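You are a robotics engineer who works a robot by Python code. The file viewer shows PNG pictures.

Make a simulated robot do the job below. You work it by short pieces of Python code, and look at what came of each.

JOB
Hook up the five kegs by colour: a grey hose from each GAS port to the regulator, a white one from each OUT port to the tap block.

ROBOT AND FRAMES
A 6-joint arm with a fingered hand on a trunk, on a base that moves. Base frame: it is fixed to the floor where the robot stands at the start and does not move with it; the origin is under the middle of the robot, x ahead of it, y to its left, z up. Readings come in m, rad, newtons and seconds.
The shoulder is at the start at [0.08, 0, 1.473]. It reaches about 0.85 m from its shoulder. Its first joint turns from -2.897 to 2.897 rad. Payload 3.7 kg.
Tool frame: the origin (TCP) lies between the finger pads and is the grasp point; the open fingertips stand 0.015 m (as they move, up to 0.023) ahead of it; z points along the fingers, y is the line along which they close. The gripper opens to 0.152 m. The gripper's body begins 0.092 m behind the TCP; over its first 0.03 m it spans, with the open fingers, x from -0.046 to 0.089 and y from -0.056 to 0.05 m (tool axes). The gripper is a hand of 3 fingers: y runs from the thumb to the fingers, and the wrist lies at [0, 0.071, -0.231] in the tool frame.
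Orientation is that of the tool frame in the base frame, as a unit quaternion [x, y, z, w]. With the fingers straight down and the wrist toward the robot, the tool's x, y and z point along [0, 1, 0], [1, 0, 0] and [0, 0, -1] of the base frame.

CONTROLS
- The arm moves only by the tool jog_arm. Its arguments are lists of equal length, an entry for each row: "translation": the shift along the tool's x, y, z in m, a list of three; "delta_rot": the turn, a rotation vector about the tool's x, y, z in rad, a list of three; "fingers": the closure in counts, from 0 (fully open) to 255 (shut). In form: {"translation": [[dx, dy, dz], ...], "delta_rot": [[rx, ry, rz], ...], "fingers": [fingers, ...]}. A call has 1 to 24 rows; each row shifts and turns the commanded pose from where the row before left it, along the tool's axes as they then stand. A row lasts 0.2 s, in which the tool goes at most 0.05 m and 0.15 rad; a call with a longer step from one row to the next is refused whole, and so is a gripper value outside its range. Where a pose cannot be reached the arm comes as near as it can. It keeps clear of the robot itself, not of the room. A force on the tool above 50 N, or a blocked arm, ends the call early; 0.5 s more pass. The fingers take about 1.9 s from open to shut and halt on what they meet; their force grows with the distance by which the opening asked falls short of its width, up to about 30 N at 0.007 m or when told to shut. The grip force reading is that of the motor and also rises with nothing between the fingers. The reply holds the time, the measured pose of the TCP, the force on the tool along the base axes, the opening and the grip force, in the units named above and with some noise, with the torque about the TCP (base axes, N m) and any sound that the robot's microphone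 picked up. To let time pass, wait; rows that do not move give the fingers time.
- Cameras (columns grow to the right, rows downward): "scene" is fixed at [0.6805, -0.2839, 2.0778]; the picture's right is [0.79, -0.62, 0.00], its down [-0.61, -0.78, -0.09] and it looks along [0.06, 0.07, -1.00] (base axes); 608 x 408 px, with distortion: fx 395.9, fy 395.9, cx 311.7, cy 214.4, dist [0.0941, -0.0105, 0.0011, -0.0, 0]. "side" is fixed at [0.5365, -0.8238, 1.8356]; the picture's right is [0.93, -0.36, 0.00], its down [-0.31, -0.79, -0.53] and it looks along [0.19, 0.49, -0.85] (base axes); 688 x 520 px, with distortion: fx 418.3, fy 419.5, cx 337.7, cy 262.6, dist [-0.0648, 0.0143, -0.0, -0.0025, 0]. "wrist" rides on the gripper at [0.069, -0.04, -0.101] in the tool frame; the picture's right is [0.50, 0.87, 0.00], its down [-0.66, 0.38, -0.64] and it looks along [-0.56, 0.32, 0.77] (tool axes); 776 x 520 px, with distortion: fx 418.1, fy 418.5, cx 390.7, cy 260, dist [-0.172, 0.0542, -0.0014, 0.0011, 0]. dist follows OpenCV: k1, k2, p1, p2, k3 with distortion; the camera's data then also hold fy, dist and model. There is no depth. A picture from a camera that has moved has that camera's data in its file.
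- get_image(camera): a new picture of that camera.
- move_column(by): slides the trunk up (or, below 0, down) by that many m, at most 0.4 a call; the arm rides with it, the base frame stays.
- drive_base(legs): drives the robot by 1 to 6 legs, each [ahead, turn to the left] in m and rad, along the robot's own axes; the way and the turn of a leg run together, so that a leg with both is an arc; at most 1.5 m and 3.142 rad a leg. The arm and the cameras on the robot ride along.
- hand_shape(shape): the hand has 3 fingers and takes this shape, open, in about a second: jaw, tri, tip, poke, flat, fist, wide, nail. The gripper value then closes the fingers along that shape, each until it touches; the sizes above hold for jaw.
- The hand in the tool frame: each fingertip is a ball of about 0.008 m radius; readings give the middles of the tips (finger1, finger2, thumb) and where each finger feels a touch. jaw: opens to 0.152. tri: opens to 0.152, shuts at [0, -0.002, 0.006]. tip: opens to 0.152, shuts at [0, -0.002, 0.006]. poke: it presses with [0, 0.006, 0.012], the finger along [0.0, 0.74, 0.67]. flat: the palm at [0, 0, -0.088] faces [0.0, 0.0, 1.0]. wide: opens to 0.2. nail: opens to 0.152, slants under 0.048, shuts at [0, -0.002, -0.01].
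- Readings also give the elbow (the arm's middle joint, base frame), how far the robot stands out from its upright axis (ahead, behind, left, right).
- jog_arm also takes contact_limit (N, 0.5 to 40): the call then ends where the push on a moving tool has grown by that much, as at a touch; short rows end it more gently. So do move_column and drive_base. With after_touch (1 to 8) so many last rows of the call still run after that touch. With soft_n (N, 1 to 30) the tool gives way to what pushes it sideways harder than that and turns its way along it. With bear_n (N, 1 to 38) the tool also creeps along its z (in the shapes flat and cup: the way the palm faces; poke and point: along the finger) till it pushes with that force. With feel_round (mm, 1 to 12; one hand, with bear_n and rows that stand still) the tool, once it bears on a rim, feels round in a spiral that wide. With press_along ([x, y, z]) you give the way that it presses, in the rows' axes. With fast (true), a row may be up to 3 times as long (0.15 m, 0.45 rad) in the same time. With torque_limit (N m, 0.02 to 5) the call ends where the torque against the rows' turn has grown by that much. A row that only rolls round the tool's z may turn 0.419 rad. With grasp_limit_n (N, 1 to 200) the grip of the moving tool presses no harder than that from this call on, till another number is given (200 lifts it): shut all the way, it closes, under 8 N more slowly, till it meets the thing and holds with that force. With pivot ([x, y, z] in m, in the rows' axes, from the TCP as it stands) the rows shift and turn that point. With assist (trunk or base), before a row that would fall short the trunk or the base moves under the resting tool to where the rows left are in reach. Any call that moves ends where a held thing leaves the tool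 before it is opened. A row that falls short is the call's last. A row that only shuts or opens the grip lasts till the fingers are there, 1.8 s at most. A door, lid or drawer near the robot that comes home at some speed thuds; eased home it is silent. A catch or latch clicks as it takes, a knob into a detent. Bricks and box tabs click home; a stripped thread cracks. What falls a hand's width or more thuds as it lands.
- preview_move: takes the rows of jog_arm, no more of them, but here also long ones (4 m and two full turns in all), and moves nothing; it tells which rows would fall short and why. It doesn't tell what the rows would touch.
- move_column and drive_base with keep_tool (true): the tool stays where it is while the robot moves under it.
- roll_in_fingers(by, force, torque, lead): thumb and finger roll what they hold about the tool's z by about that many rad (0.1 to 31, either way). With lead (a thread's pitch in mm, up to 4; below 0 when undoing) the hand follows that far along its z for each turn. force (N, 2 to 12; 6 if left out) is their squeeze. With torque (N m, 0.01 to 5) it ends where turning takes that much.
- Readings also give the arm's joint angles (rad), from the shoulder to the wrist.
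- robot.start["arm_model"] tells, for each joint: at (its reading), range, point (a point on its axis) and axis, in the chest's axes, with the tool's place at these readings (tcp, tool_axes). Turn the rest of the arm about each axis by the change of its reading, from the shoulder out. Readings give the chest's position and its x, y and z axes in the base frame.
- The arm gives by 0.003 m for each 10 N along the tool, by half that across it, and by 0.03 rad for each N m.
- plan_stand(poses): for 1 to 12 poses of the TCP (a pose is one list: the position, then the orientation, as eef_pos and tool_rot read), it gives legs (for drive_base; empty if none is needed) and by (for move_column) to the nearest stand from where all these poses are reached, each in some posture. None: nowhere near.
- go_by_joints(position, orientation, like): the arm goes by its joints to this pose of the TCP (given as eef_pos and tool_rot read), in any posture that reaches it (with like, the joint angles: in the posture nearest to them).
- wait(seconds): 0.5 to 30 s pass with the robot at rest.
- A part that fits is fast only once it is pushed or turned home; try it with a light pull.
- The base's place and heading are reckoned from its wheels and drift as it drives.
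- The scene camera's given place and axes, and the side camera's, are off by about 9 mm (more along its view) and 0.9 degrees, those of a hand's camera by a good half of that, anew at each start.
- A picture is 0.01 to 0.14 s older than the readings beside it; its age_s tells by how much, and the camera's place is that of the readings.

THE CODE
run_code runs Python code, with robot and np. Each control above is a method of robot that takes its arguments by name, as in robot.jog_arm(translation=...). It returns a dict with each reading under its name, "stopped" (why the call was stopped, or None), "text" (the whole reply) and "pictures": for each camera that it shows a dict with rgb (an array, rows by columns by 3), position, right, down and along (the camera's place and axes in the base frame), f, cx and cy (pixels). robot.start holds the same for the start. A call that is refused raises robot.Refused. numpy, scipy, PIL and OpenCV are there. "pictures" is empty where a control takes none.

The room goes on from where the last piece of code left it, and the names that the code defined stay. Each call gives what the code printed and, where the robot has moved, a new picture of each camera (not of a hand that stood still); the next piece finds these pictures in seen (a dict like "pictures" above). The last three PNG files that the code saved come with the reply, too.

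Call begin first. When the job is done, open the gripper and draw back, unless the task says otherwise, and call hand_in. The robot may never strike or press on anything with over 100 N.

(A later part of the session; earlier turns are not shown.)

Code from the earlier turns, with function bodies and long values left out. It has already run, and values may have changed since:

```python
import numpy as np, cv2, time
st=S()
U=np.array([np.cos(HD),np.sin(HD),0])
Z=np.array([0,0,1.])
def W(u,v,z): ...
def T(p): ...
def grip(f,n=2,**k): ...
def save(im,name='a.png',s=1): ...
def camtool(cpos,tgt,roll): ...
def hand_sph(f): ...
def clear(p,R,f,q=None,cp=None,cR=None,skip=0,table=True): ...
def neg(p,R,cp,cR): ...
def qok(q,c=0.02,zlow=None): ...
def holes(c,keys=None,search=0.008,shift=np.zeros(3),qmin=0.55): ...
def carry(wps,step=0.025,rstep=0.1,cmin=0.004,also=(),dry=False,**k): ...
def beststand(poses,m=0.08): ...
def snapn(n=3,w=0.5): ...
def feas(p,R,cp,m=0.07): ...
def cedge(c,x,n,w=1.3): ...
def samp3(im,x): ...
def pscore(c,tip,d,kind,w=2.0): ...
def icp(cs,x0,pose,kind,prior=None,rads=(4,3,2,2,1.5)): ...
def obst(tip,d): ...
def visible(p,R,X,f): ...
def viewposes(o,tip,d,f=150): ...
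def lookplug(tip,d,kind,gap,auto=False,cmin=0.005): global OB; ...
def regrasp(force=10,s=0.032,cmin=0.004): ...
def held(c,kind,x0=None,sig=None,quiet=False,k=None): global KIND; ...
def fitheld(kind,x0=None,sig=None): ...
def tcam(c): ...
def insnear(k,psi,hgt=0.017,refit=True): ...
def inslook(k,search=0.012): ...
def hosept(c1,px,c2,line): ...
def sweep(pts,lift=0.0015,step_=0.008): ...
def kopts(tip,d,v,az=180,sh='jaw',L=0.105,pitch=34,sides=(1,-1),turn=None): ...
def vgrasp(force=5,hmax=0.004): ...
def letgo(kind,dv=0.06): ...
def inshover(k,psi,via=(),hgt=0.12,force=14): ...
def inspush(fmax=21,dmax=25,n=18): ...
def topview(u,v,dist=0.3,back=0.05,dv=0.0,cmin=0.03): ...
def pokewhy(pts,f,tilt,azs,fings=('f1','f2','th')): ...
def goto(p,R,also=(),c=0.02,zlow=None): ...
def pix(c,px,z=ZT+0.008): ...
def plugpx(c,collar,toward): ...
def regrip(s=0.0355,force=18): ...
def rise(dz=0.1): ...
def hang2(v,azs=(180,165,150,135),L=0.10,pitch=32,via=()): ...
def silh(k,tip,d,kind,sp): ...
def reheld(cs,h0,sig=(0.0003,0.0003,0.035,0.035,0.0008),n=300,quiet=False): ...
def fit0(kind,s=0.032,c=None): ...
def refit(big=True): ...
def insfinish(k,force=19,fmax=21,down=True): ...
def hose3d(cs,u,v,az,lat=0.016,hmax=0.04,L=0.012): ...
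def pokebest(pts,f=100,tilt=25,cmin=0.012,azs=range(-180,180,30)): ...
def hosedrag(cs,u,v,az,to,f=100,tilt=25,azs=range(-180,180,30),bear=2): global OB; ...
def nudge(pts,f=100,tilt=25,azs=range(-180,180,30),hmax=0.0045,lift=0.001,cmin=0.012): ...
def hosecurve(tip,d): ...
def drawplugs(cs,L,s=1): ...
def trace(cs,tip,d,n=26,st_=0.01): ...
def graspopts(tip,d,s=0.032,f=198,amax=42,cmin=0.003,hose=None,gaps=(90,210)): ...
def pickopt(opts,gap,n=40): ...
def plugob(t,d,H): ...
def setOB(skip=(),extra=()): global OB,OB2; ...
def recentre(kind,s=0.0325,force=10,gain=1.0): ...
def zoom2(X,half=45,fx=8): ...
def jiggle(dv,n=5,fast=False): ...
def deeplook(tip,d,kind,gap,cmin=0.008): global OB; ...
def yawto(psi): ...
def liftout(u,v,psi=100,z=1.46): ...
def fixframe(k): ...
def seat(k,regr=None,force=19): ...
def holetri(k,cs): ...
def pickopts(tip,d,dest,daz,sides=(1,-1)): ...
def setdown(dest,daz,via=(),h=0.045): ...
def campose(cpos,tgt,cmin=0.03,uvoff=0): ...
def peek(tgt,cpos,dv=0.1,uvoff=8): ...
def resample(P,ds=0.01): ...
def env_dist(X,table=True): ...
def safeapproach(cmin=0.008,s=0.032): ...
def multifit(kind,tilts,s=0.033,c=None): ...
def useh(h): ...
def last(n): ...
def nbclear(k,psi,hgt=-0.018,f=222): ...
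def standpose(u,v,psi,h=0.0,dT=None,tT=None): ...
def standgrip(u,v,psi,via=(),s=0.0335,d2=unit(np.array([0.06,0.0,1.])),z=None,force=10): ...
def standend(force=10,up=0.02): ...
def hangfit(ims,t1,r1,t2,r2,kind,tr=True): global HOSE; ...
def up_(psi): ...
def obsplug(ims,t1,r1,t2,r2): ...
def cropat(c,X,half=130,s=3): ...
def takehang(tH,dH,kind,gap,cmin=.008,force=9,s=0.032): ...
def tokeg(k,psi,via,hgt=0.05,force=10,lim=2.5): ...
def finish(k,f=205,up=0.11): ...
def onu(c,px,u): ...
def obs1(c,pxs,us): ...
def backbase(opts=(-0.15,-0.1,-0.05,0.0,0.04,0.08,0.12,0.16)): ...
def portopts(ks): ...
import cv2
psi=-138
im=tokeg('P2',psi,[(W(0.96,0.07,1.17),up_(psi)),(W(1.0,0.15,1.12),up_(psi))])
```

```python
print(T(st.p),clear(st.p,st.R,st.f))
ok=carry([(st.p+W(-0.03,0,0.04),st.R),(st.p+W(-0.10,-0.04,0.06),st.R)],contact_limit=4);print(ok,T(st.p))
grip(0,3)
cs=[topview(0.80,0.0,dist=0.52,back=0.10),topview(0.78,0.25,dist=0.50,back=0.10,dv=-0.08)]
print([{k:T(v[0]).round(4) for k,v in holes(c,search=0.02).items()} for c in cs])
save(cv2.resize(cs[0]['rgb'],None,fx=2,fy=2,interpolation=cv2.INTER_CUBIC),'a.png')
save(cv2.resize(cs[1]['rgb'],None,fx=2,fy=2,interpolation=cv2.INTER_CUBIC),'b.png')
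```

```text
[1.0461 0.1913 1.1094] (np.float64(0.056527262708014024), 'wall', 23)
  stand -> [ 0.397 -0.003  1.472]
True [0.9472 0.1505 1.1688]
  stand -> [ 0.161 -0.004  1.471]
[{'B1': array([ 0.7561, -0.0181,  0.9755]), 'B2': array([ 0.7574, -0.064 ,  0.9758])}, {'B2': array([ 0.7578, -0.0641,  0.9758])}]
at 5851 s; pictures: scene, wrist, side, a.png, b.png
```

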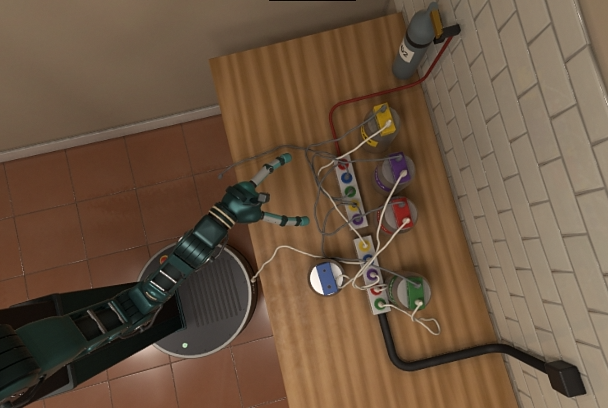

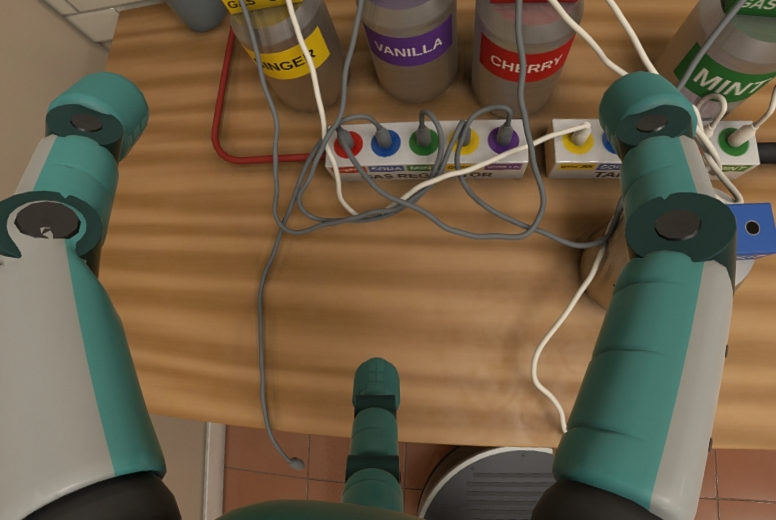

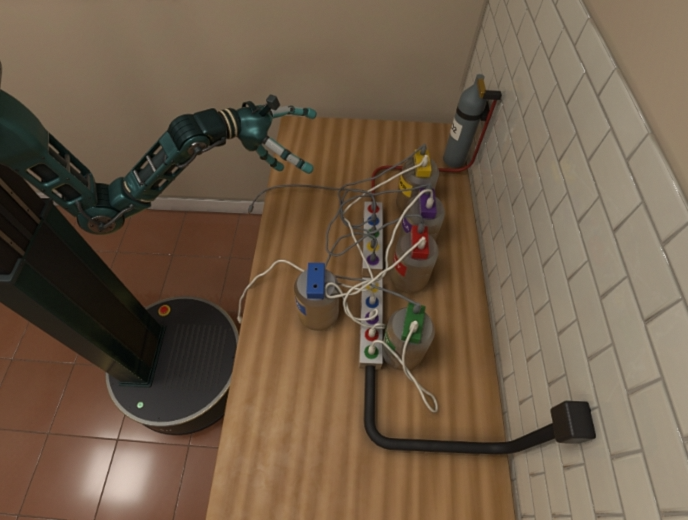

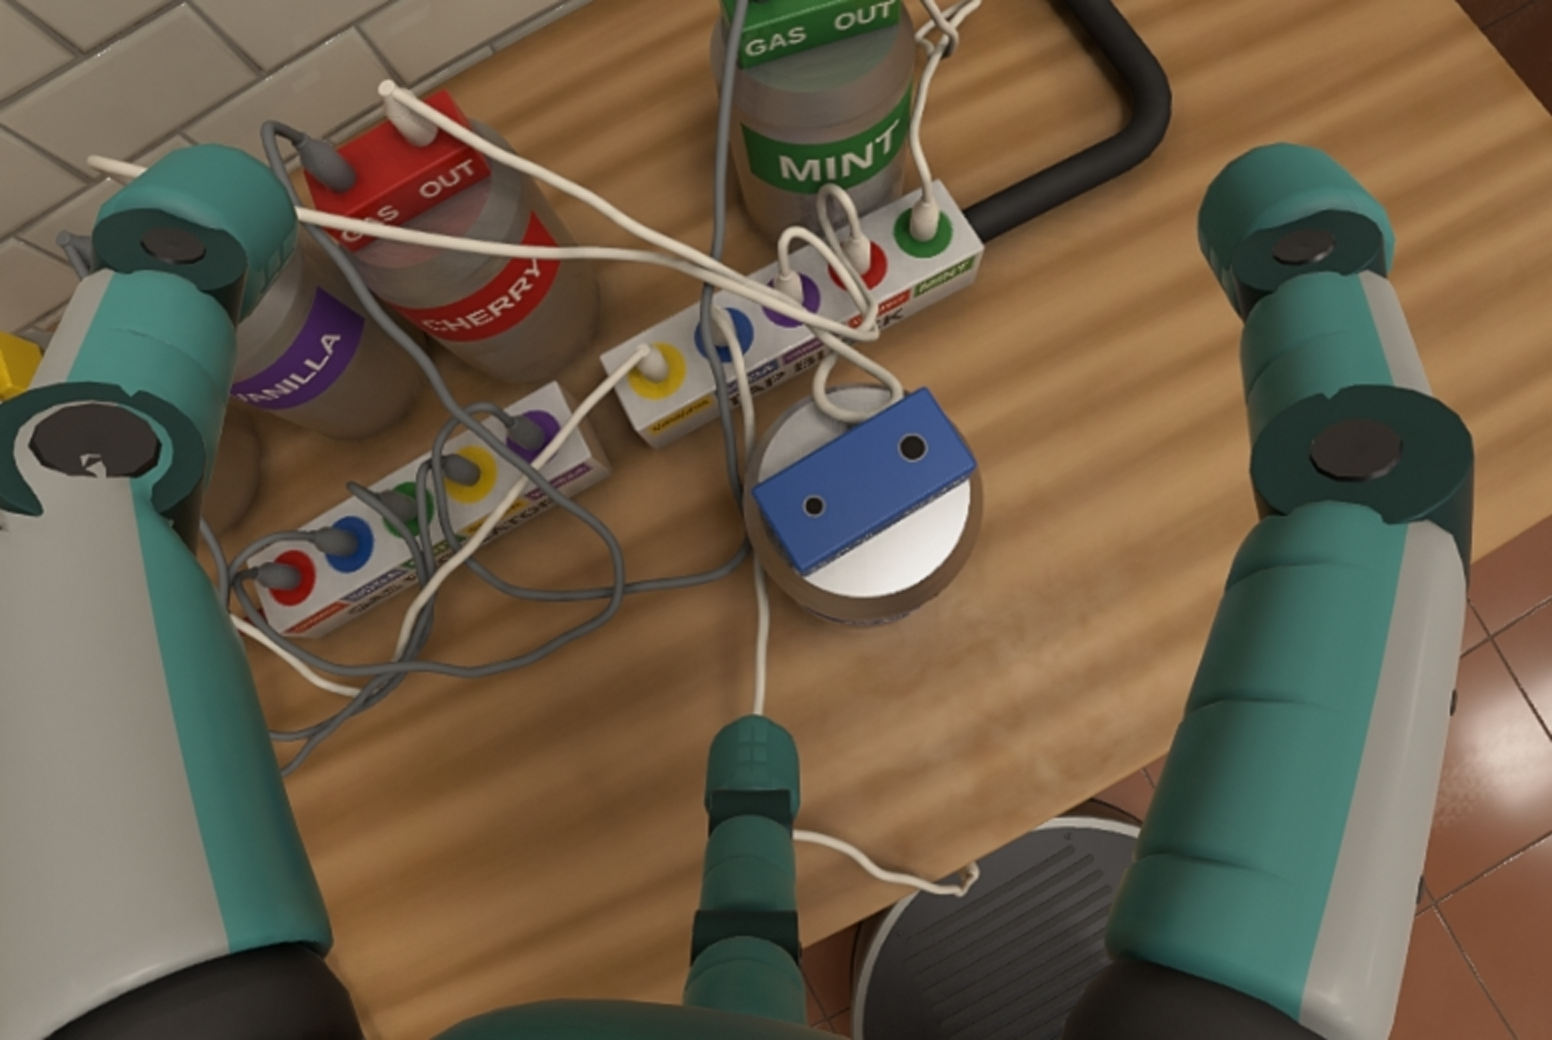

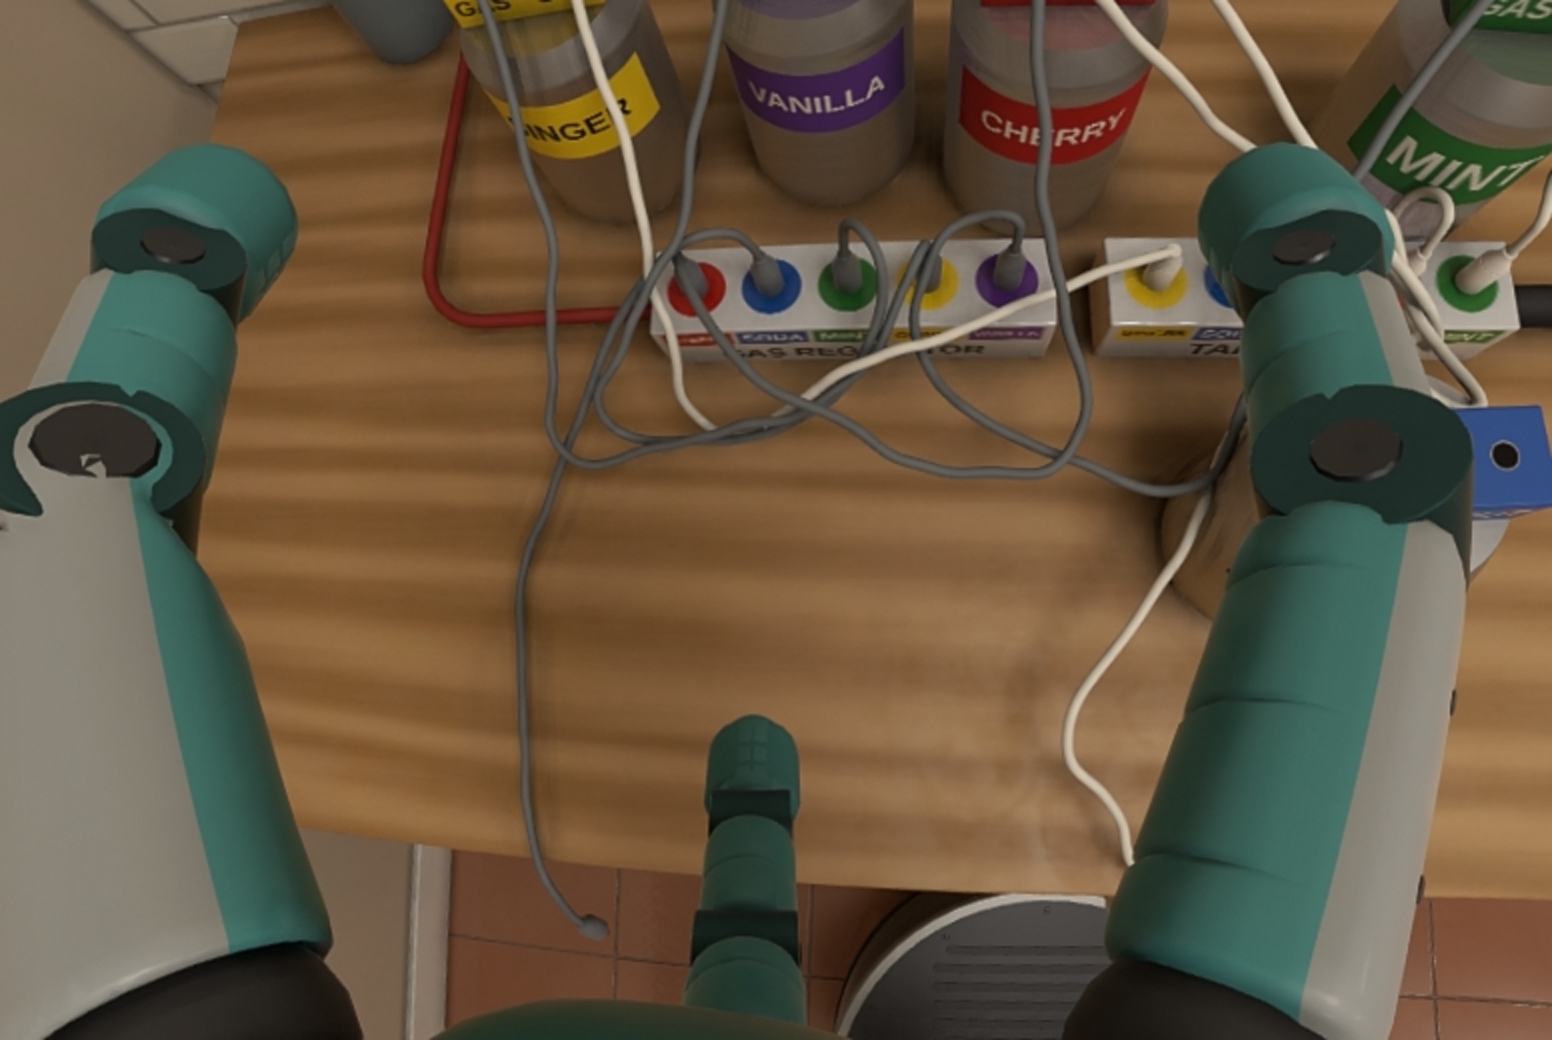

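```python
def lookfrom(cpos,tgt,cmin=0.025):
    best=None
    for roll in range(-180,180,15):
        p,R=camtool(cpos,tgt,roll)
        if clear(p,R,st.f)[0]<cmin+0.005: continue
        q=feas(p,R,st.cp,0.1)
        if q is not None and qok(q,cmin): sc=np.abs(q-st.q).sum()
        else:
            b=beststand([(p,R)],0.1)
            if b is None: continue
            sc=10-10*b[0]+0.3*np.abs(neg(p,R,b[1],st.cR)-st.q).sum()
        if best is None or sc<best[0]: best=(sc,p,R)
    if best is None: raise Exception('no view')
    goto(best[1],best[2],c=cmin);return snapn(2)
tg=W(0.85,0.16,0.86)
v1=lookfrom(W(0.58,0.16,1.02),tg)
save(cv2.resize(v1['rgb'],None,fx=2,fy=2,interpolation=cv2.INTER_CUBIC),'a.png')
v2=lookfrom(W(0.62,0.30,1.06),tg)
save(cv2.resize(v2['rgb'],None,fx=2,fy=2,interpolation=cv2.INTER_CUBIC),'b.png')
```

```text
at 5860 s; pictures: scene, wrist, side, a.png, b.png
```

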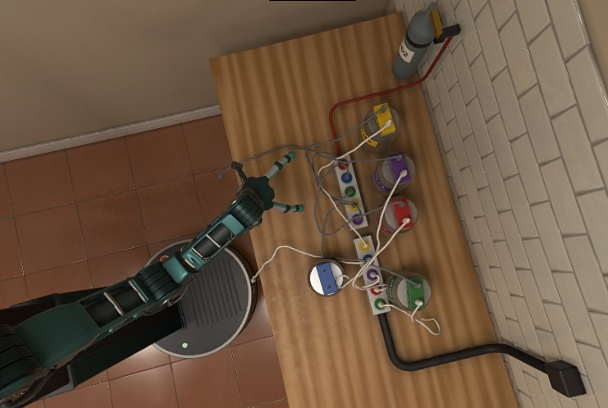

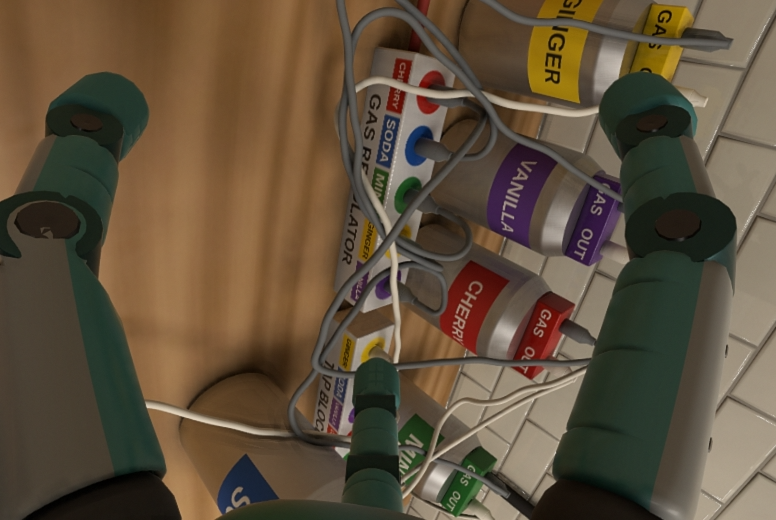

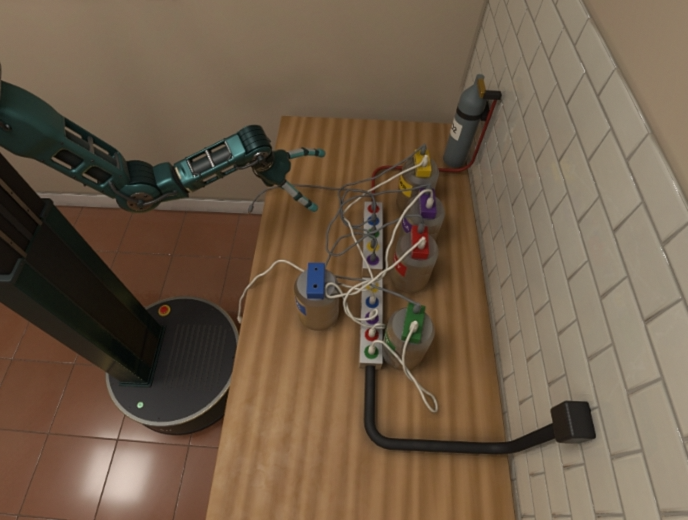

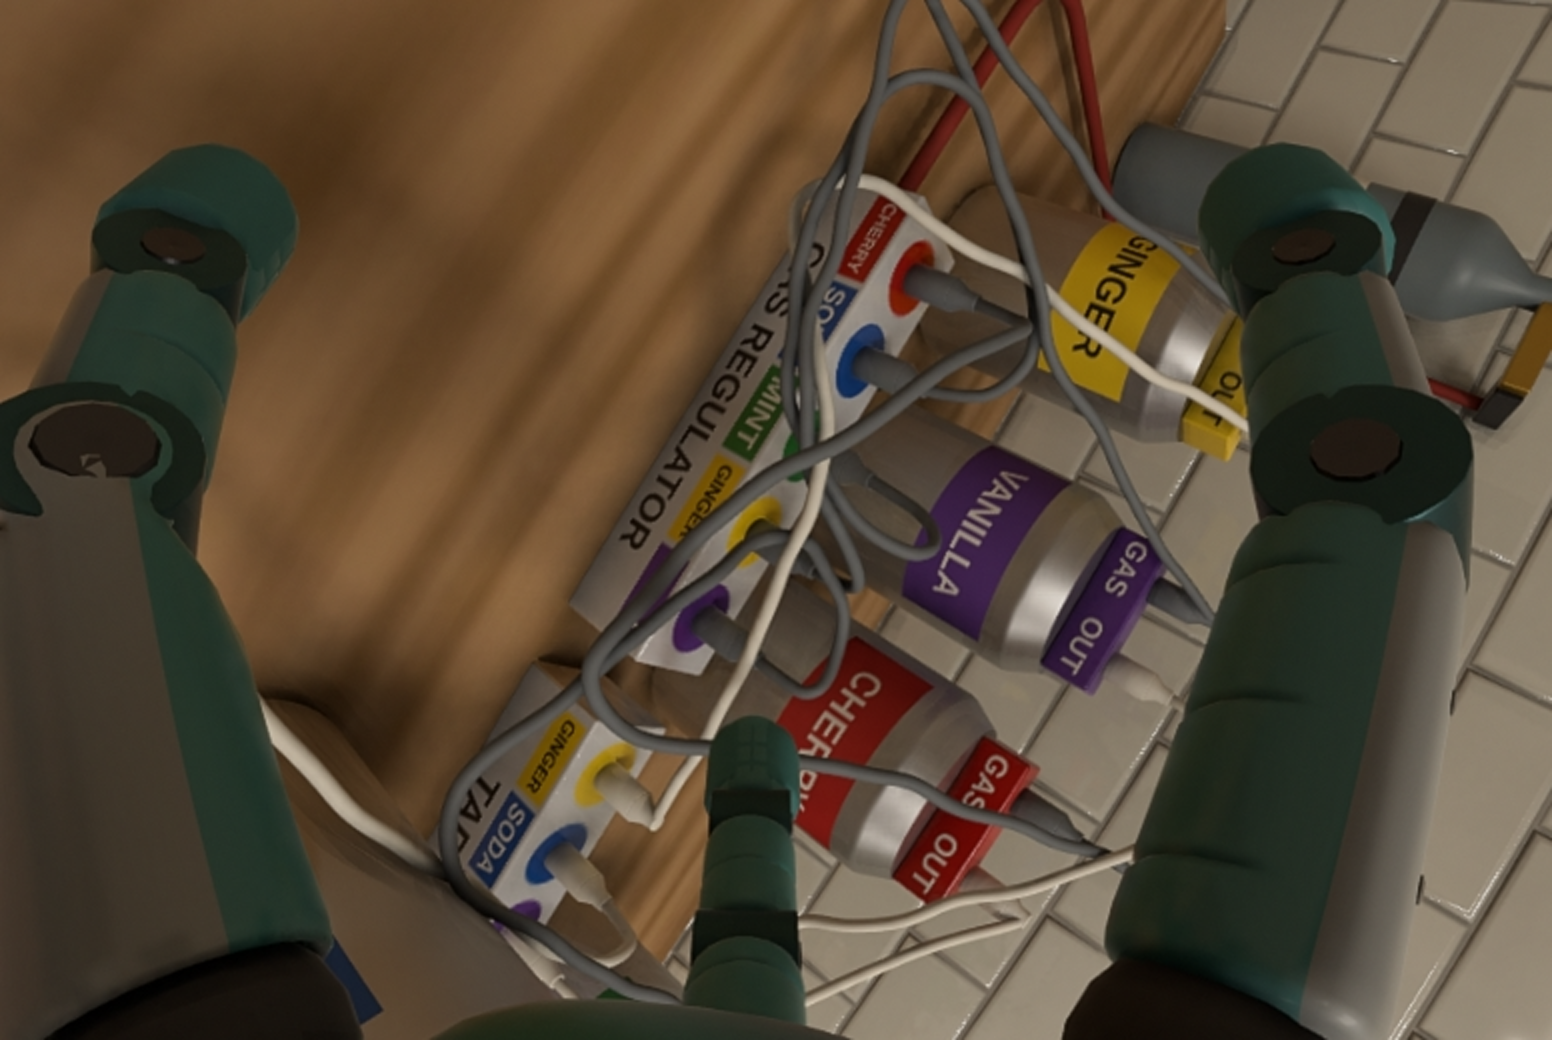

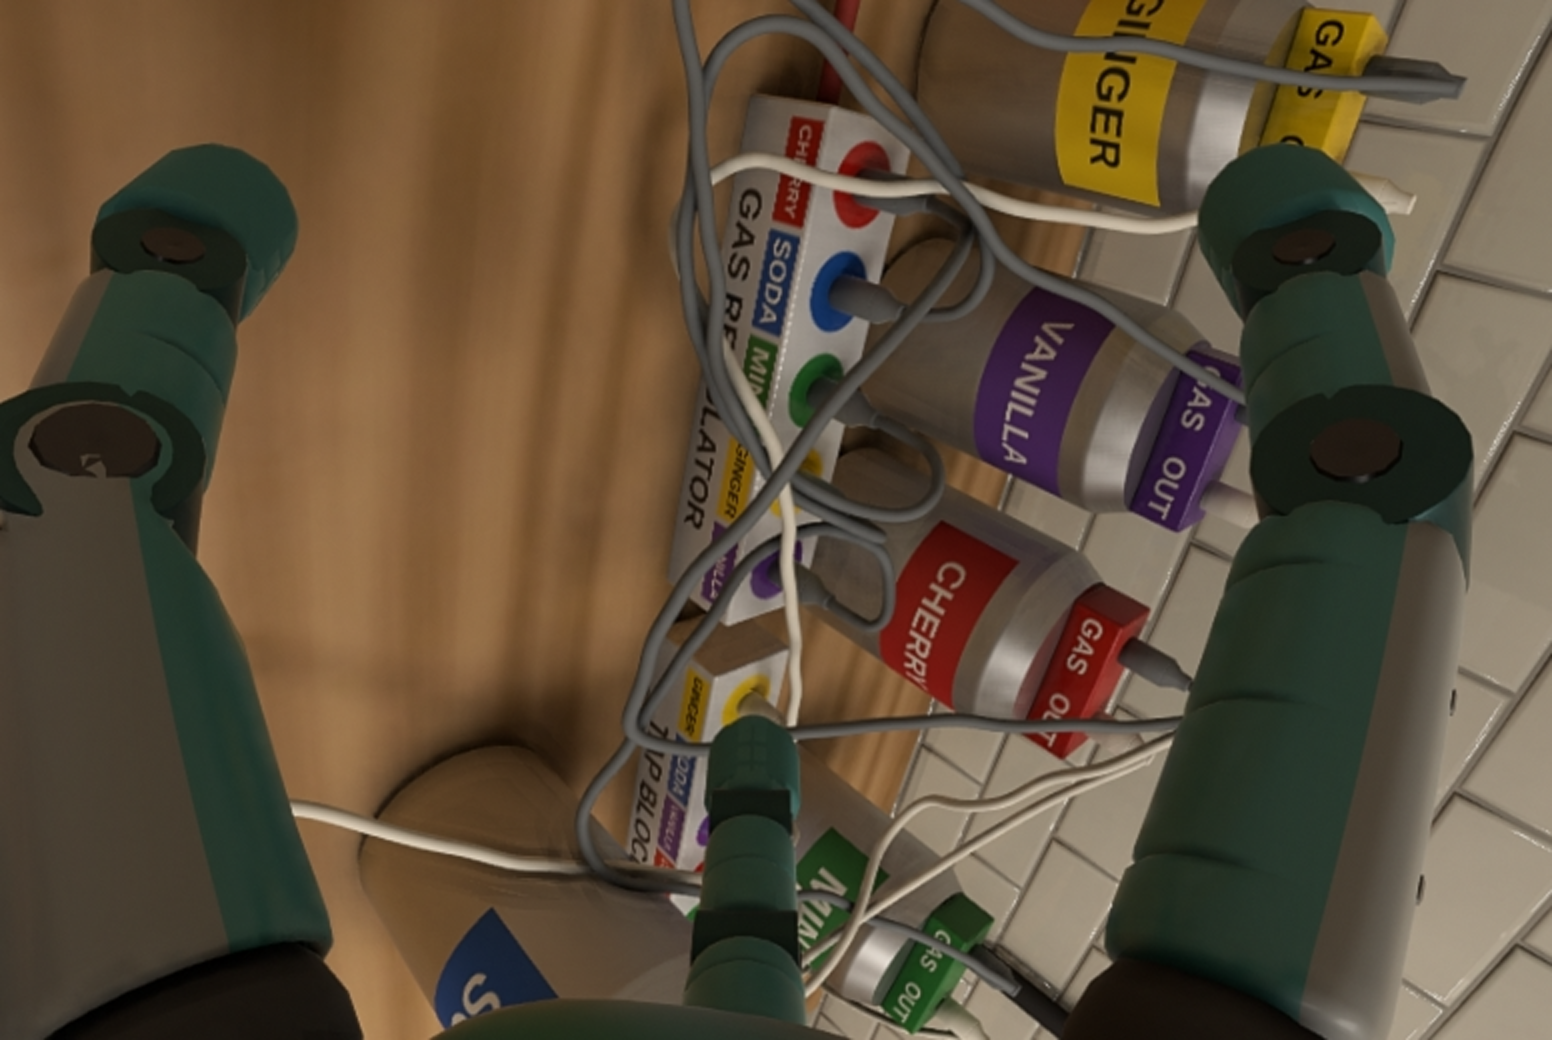

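```python
def rot(im,c):
    # turn the picture so that base z (or else +u) points up
    d=np.array([Z@c['right'],Z@c['down']])+0.3*np.array([U@c['right'],U@c['down']]);a=np.degrees(np.arctan2(d[0],-d[1]))
    h,w=im.shape[:2];M=cv2.getRotationMatrix2D((w/2,h/2),a,1);return cv2.warpAffine(im,M,(w,h),flags=cv2.INTER_CUBIC)
def bright(im,g=0.7): return (255*(im/255.)**g).astype(np.uint8)
tg=W(0.87,0.15,0.87)
v3=lookfrom(W(0.70,0.10,1.12),tg)
v4=lookfrom(W(0.85,0.17,1.20),tg)
save(np.hstack([bright(rot(cropat(c,tg,half=125,s=3),c)) for c in (v1,v2)]),'a.png')
save(np.hstack([bright(rot(cropat(c,tg,half=125,s=3),c)) for c in (v3,v4)]),'b.png')
```

```text
at 5866 s; pictures: scene, wrist, side, a.png, b.png
```

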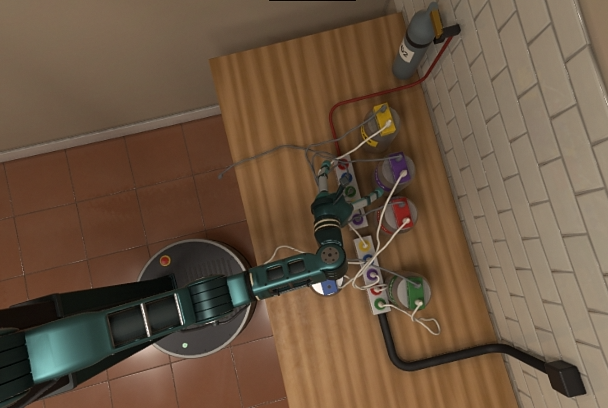

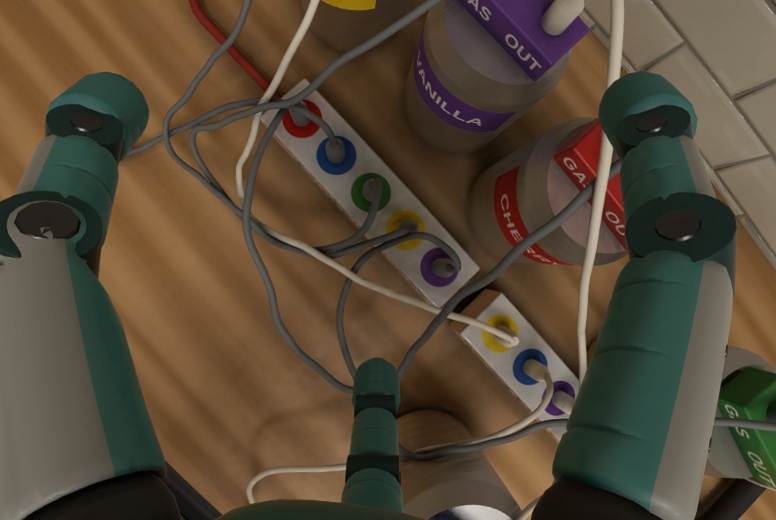

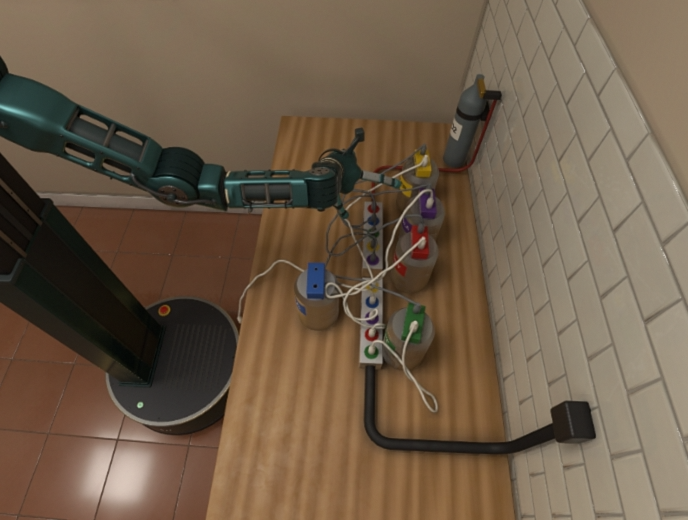

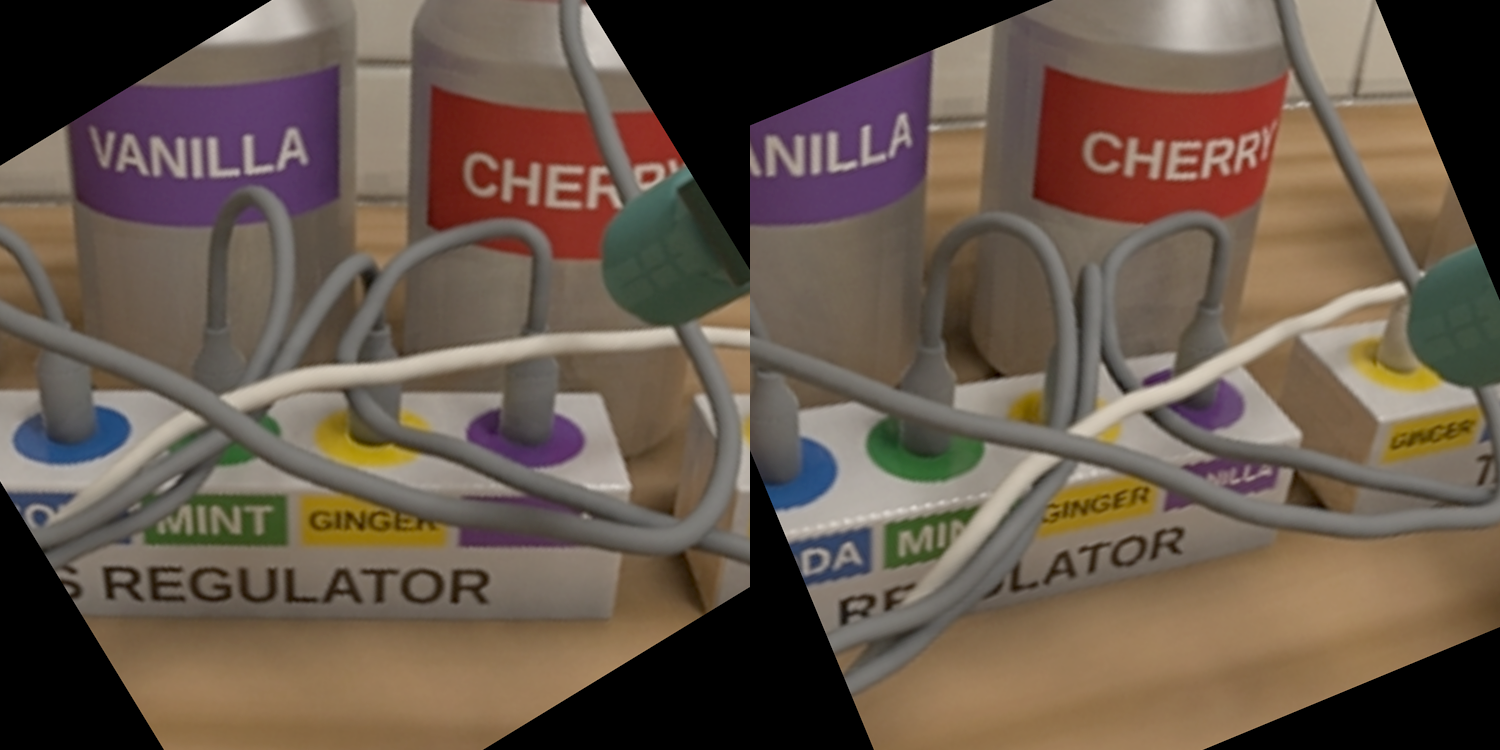

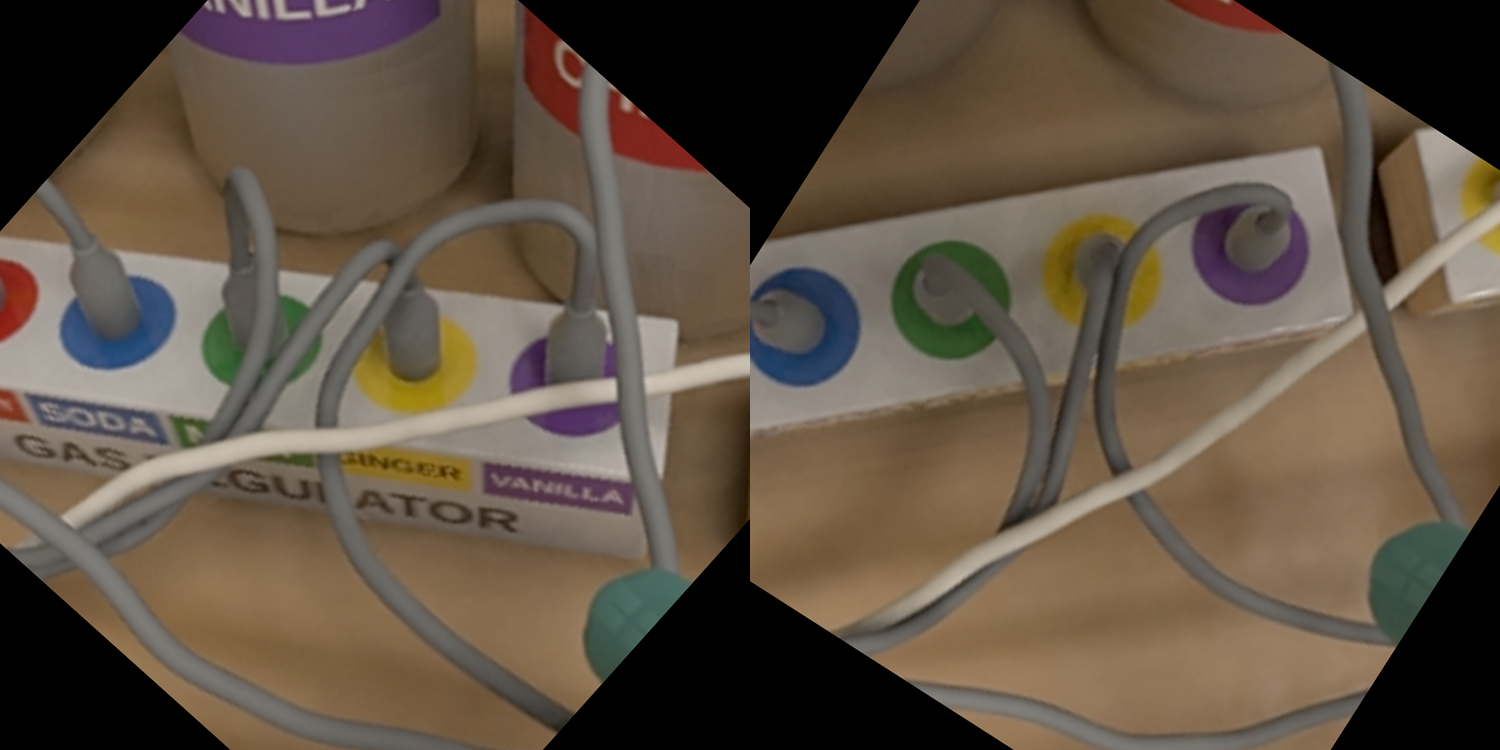

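```python
tg=W(0.81,0.25,0.84)
v5=lookfrom(W(0.76,0.25,1.11),tg)
v6=lookfrom(W(0.60,0.24,0.98),tg)
v7=lookfrom(W(0.66,0.14,1.05),tg)
save(bright(rot(cropat(v5,tg,half=190,s=3),v5)),'a.png')
save(bright(rot(cropat(v6,tg,half=190,s=3),v6)),'b.png')
save(bright(rot(cropat(v7,tg,half=190,s=3),v7)),'c.png')
```

```text
at 5875 s; pictures: scene, wrist, side, a.png, b.png, c.png
```

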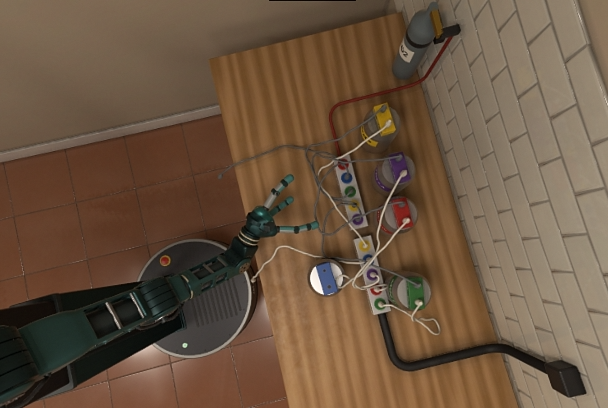

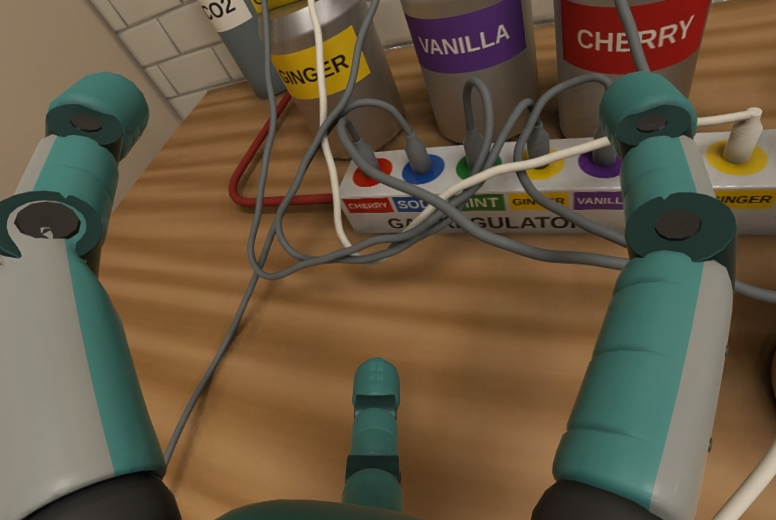

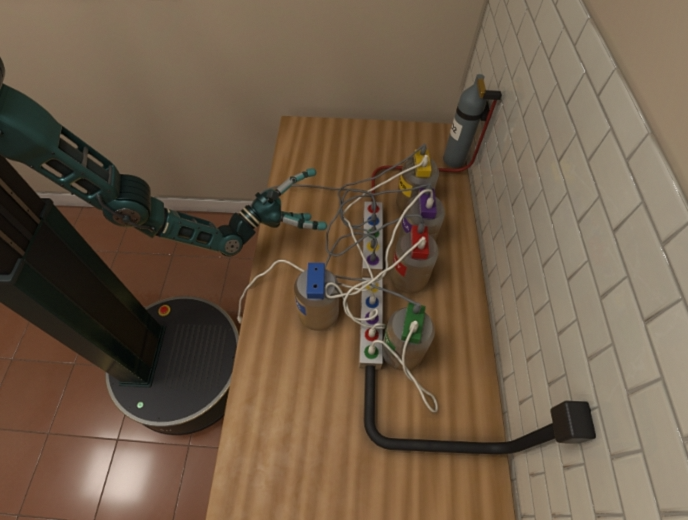

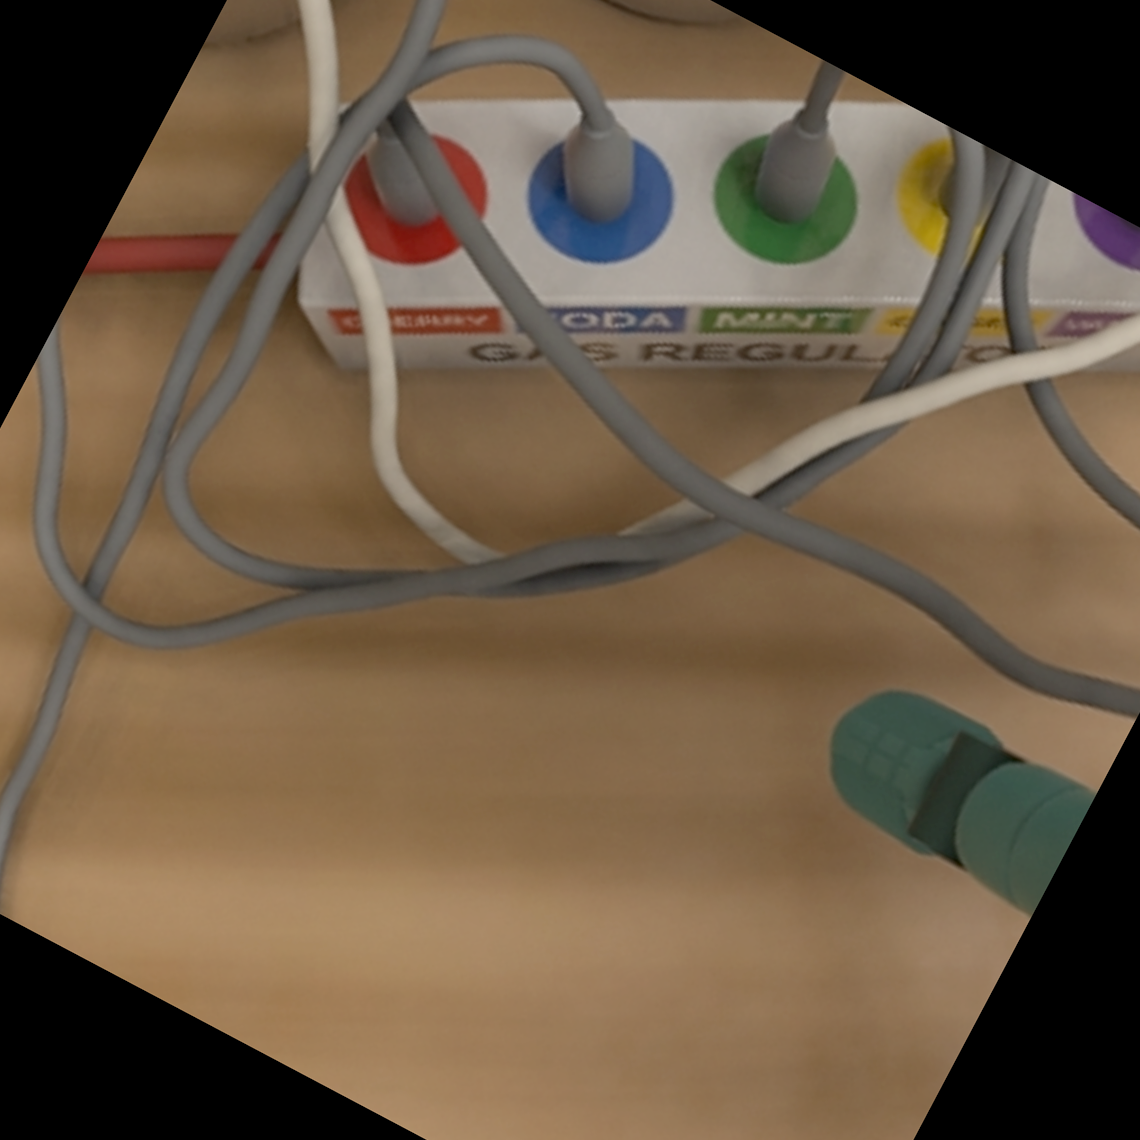

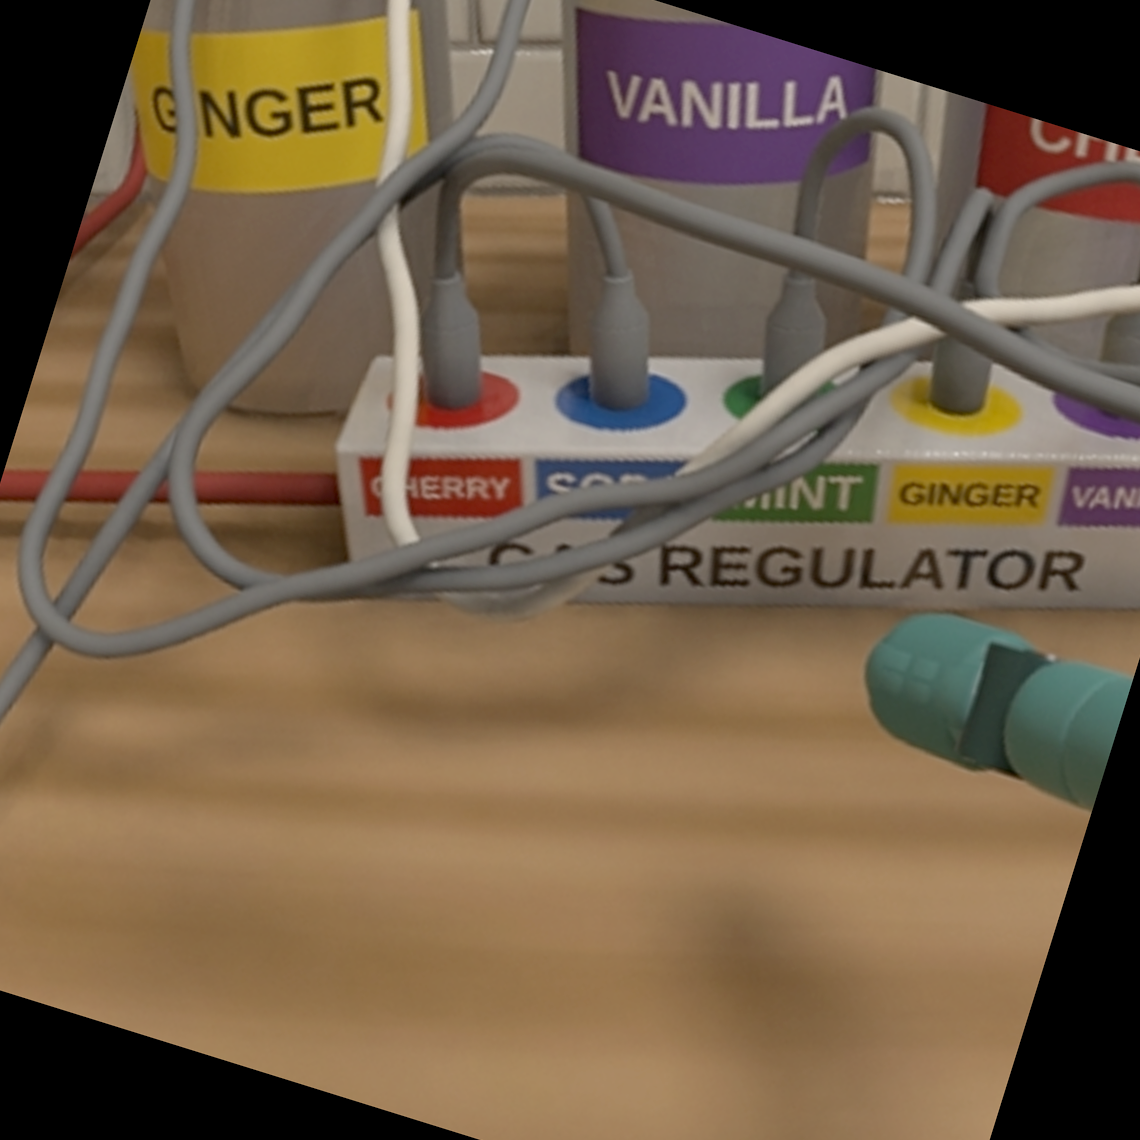

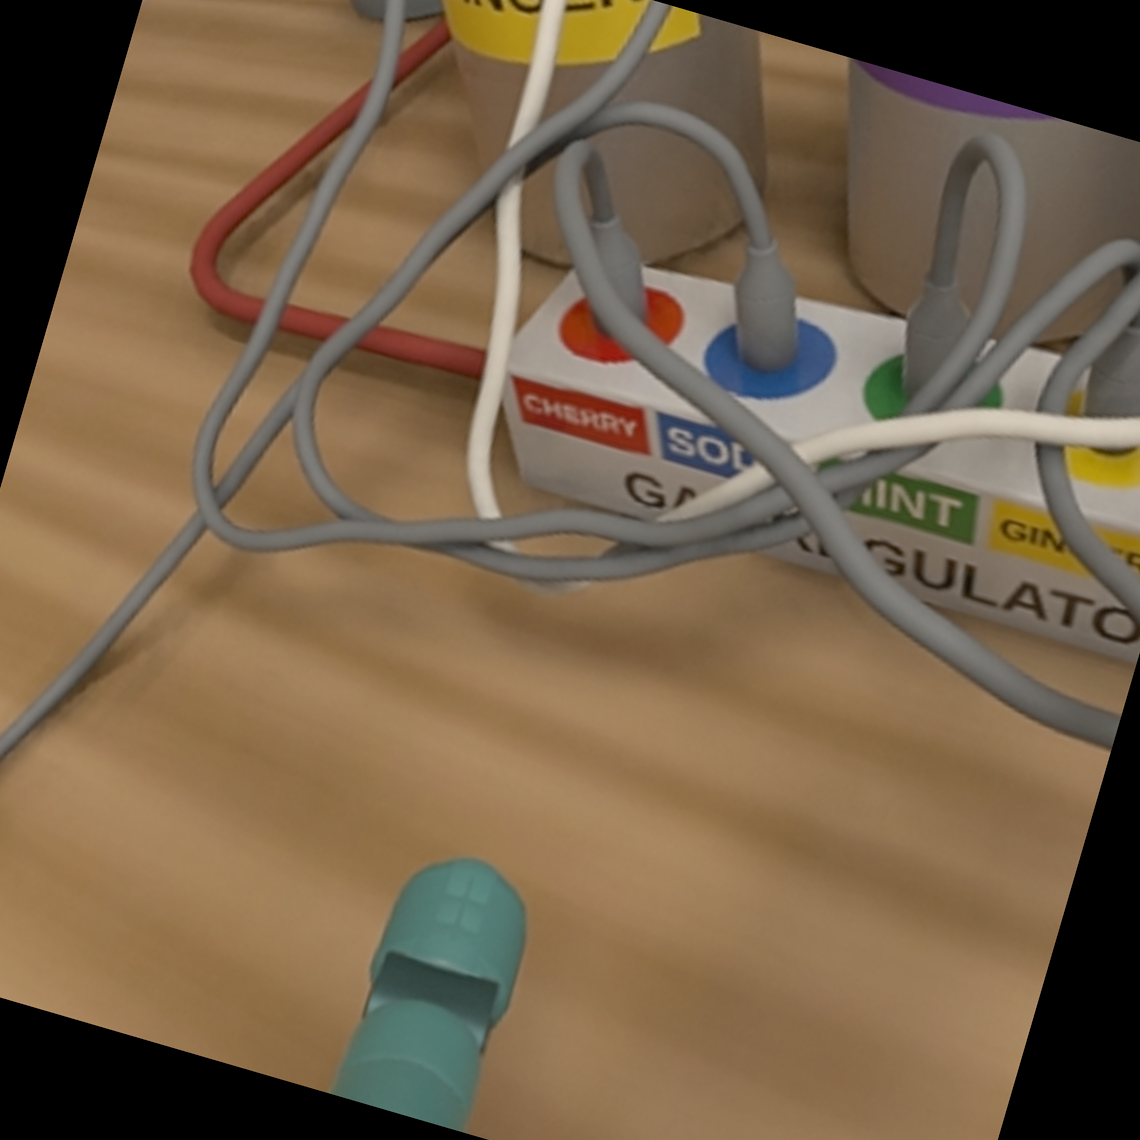

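```python
tg=W(0.89,0.11,0.92)
w1=lookfrom(W(0.80,0.24,1.29),tg)
w2=lookfrom(W(0.70,0.03,1.25),tg)
def gridded(c,s=2):
    im=cv2.resize(bright(c['rgb']),None,fx=s,fy=s,interpolation=cv2.INTER_CUBIC);return im
save(gridded(w1),'a.png');save(gridded(w2),'b.png')
for f in (198,205,212,218,222): print(f,np.round(hand_sph(f)[:,:4]*1000,1)[[i for i in range(len(hand_sph(f))) if hand_sph(f)[i,2]>0]].tolist())
print(np.round(hand_sph(212)*1000).astype(int).tolist())
```

```text
198 [[22.9, 13.2, 6.0, 9.5], [-22.9, 13.2, 6.0, 9.5], [-0.0, -26.5, 6.0, 9.5]]
205 [[21.1, 12.2, 6.0, 9.5], [-21.1, 12.2, 6.0, 9.5], [-0.0, -24.4, 6.0, 9.5]]
212 [[19.3, 11.2, 6.0, 9.5], [-19.3, 11.2, 6.0, 9.5], [-0.0, -22.3, 6.0, 9.5]]
218 [[17.8, 10.3, 6.0, 9.5], [-17.8, 10.3, 6.0, 9.5], [-0.0, -20.5, 6.0, 9.5]]
222 [[16.7, 9.7, 6.0, 9.5], [-16.7, 9.7, 6.0, 9.5], [-0.0, -19.3, 6.0, 9.5]]
[[19, 11, 6, 10], [27, 16, -12, 12], [36, 21, -27, 12], [45, 26, -41, 12], [42, 24, -59, 13], [38, 22, -77, 15], [35, 20, -95, 16], [-19, 11, 6, 10], [-27, 16, -12, 12], [-36, 21, -27, 12], [-45, 26, -41, 12], [-42, 24, -59, 13], [-38, 22, -77, 15], [-35, 20, -95, 16], [0, -22, 6, 10], [0, -32, -12, 12], [0, -42, -27, 12], [0, -52, -41, 12], [0, -48, -59, 13], [0, -44, -77, 15], [0, -40, -95, 16], [0, 0, -120, 47], [0, 25, -170, 42], [81, -41, -115, 22], [45, -25, -130, 20], [0, 71, -231, 48]]
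at 5882 s; pictures: scene, wrist, side, a.png, b.png
```

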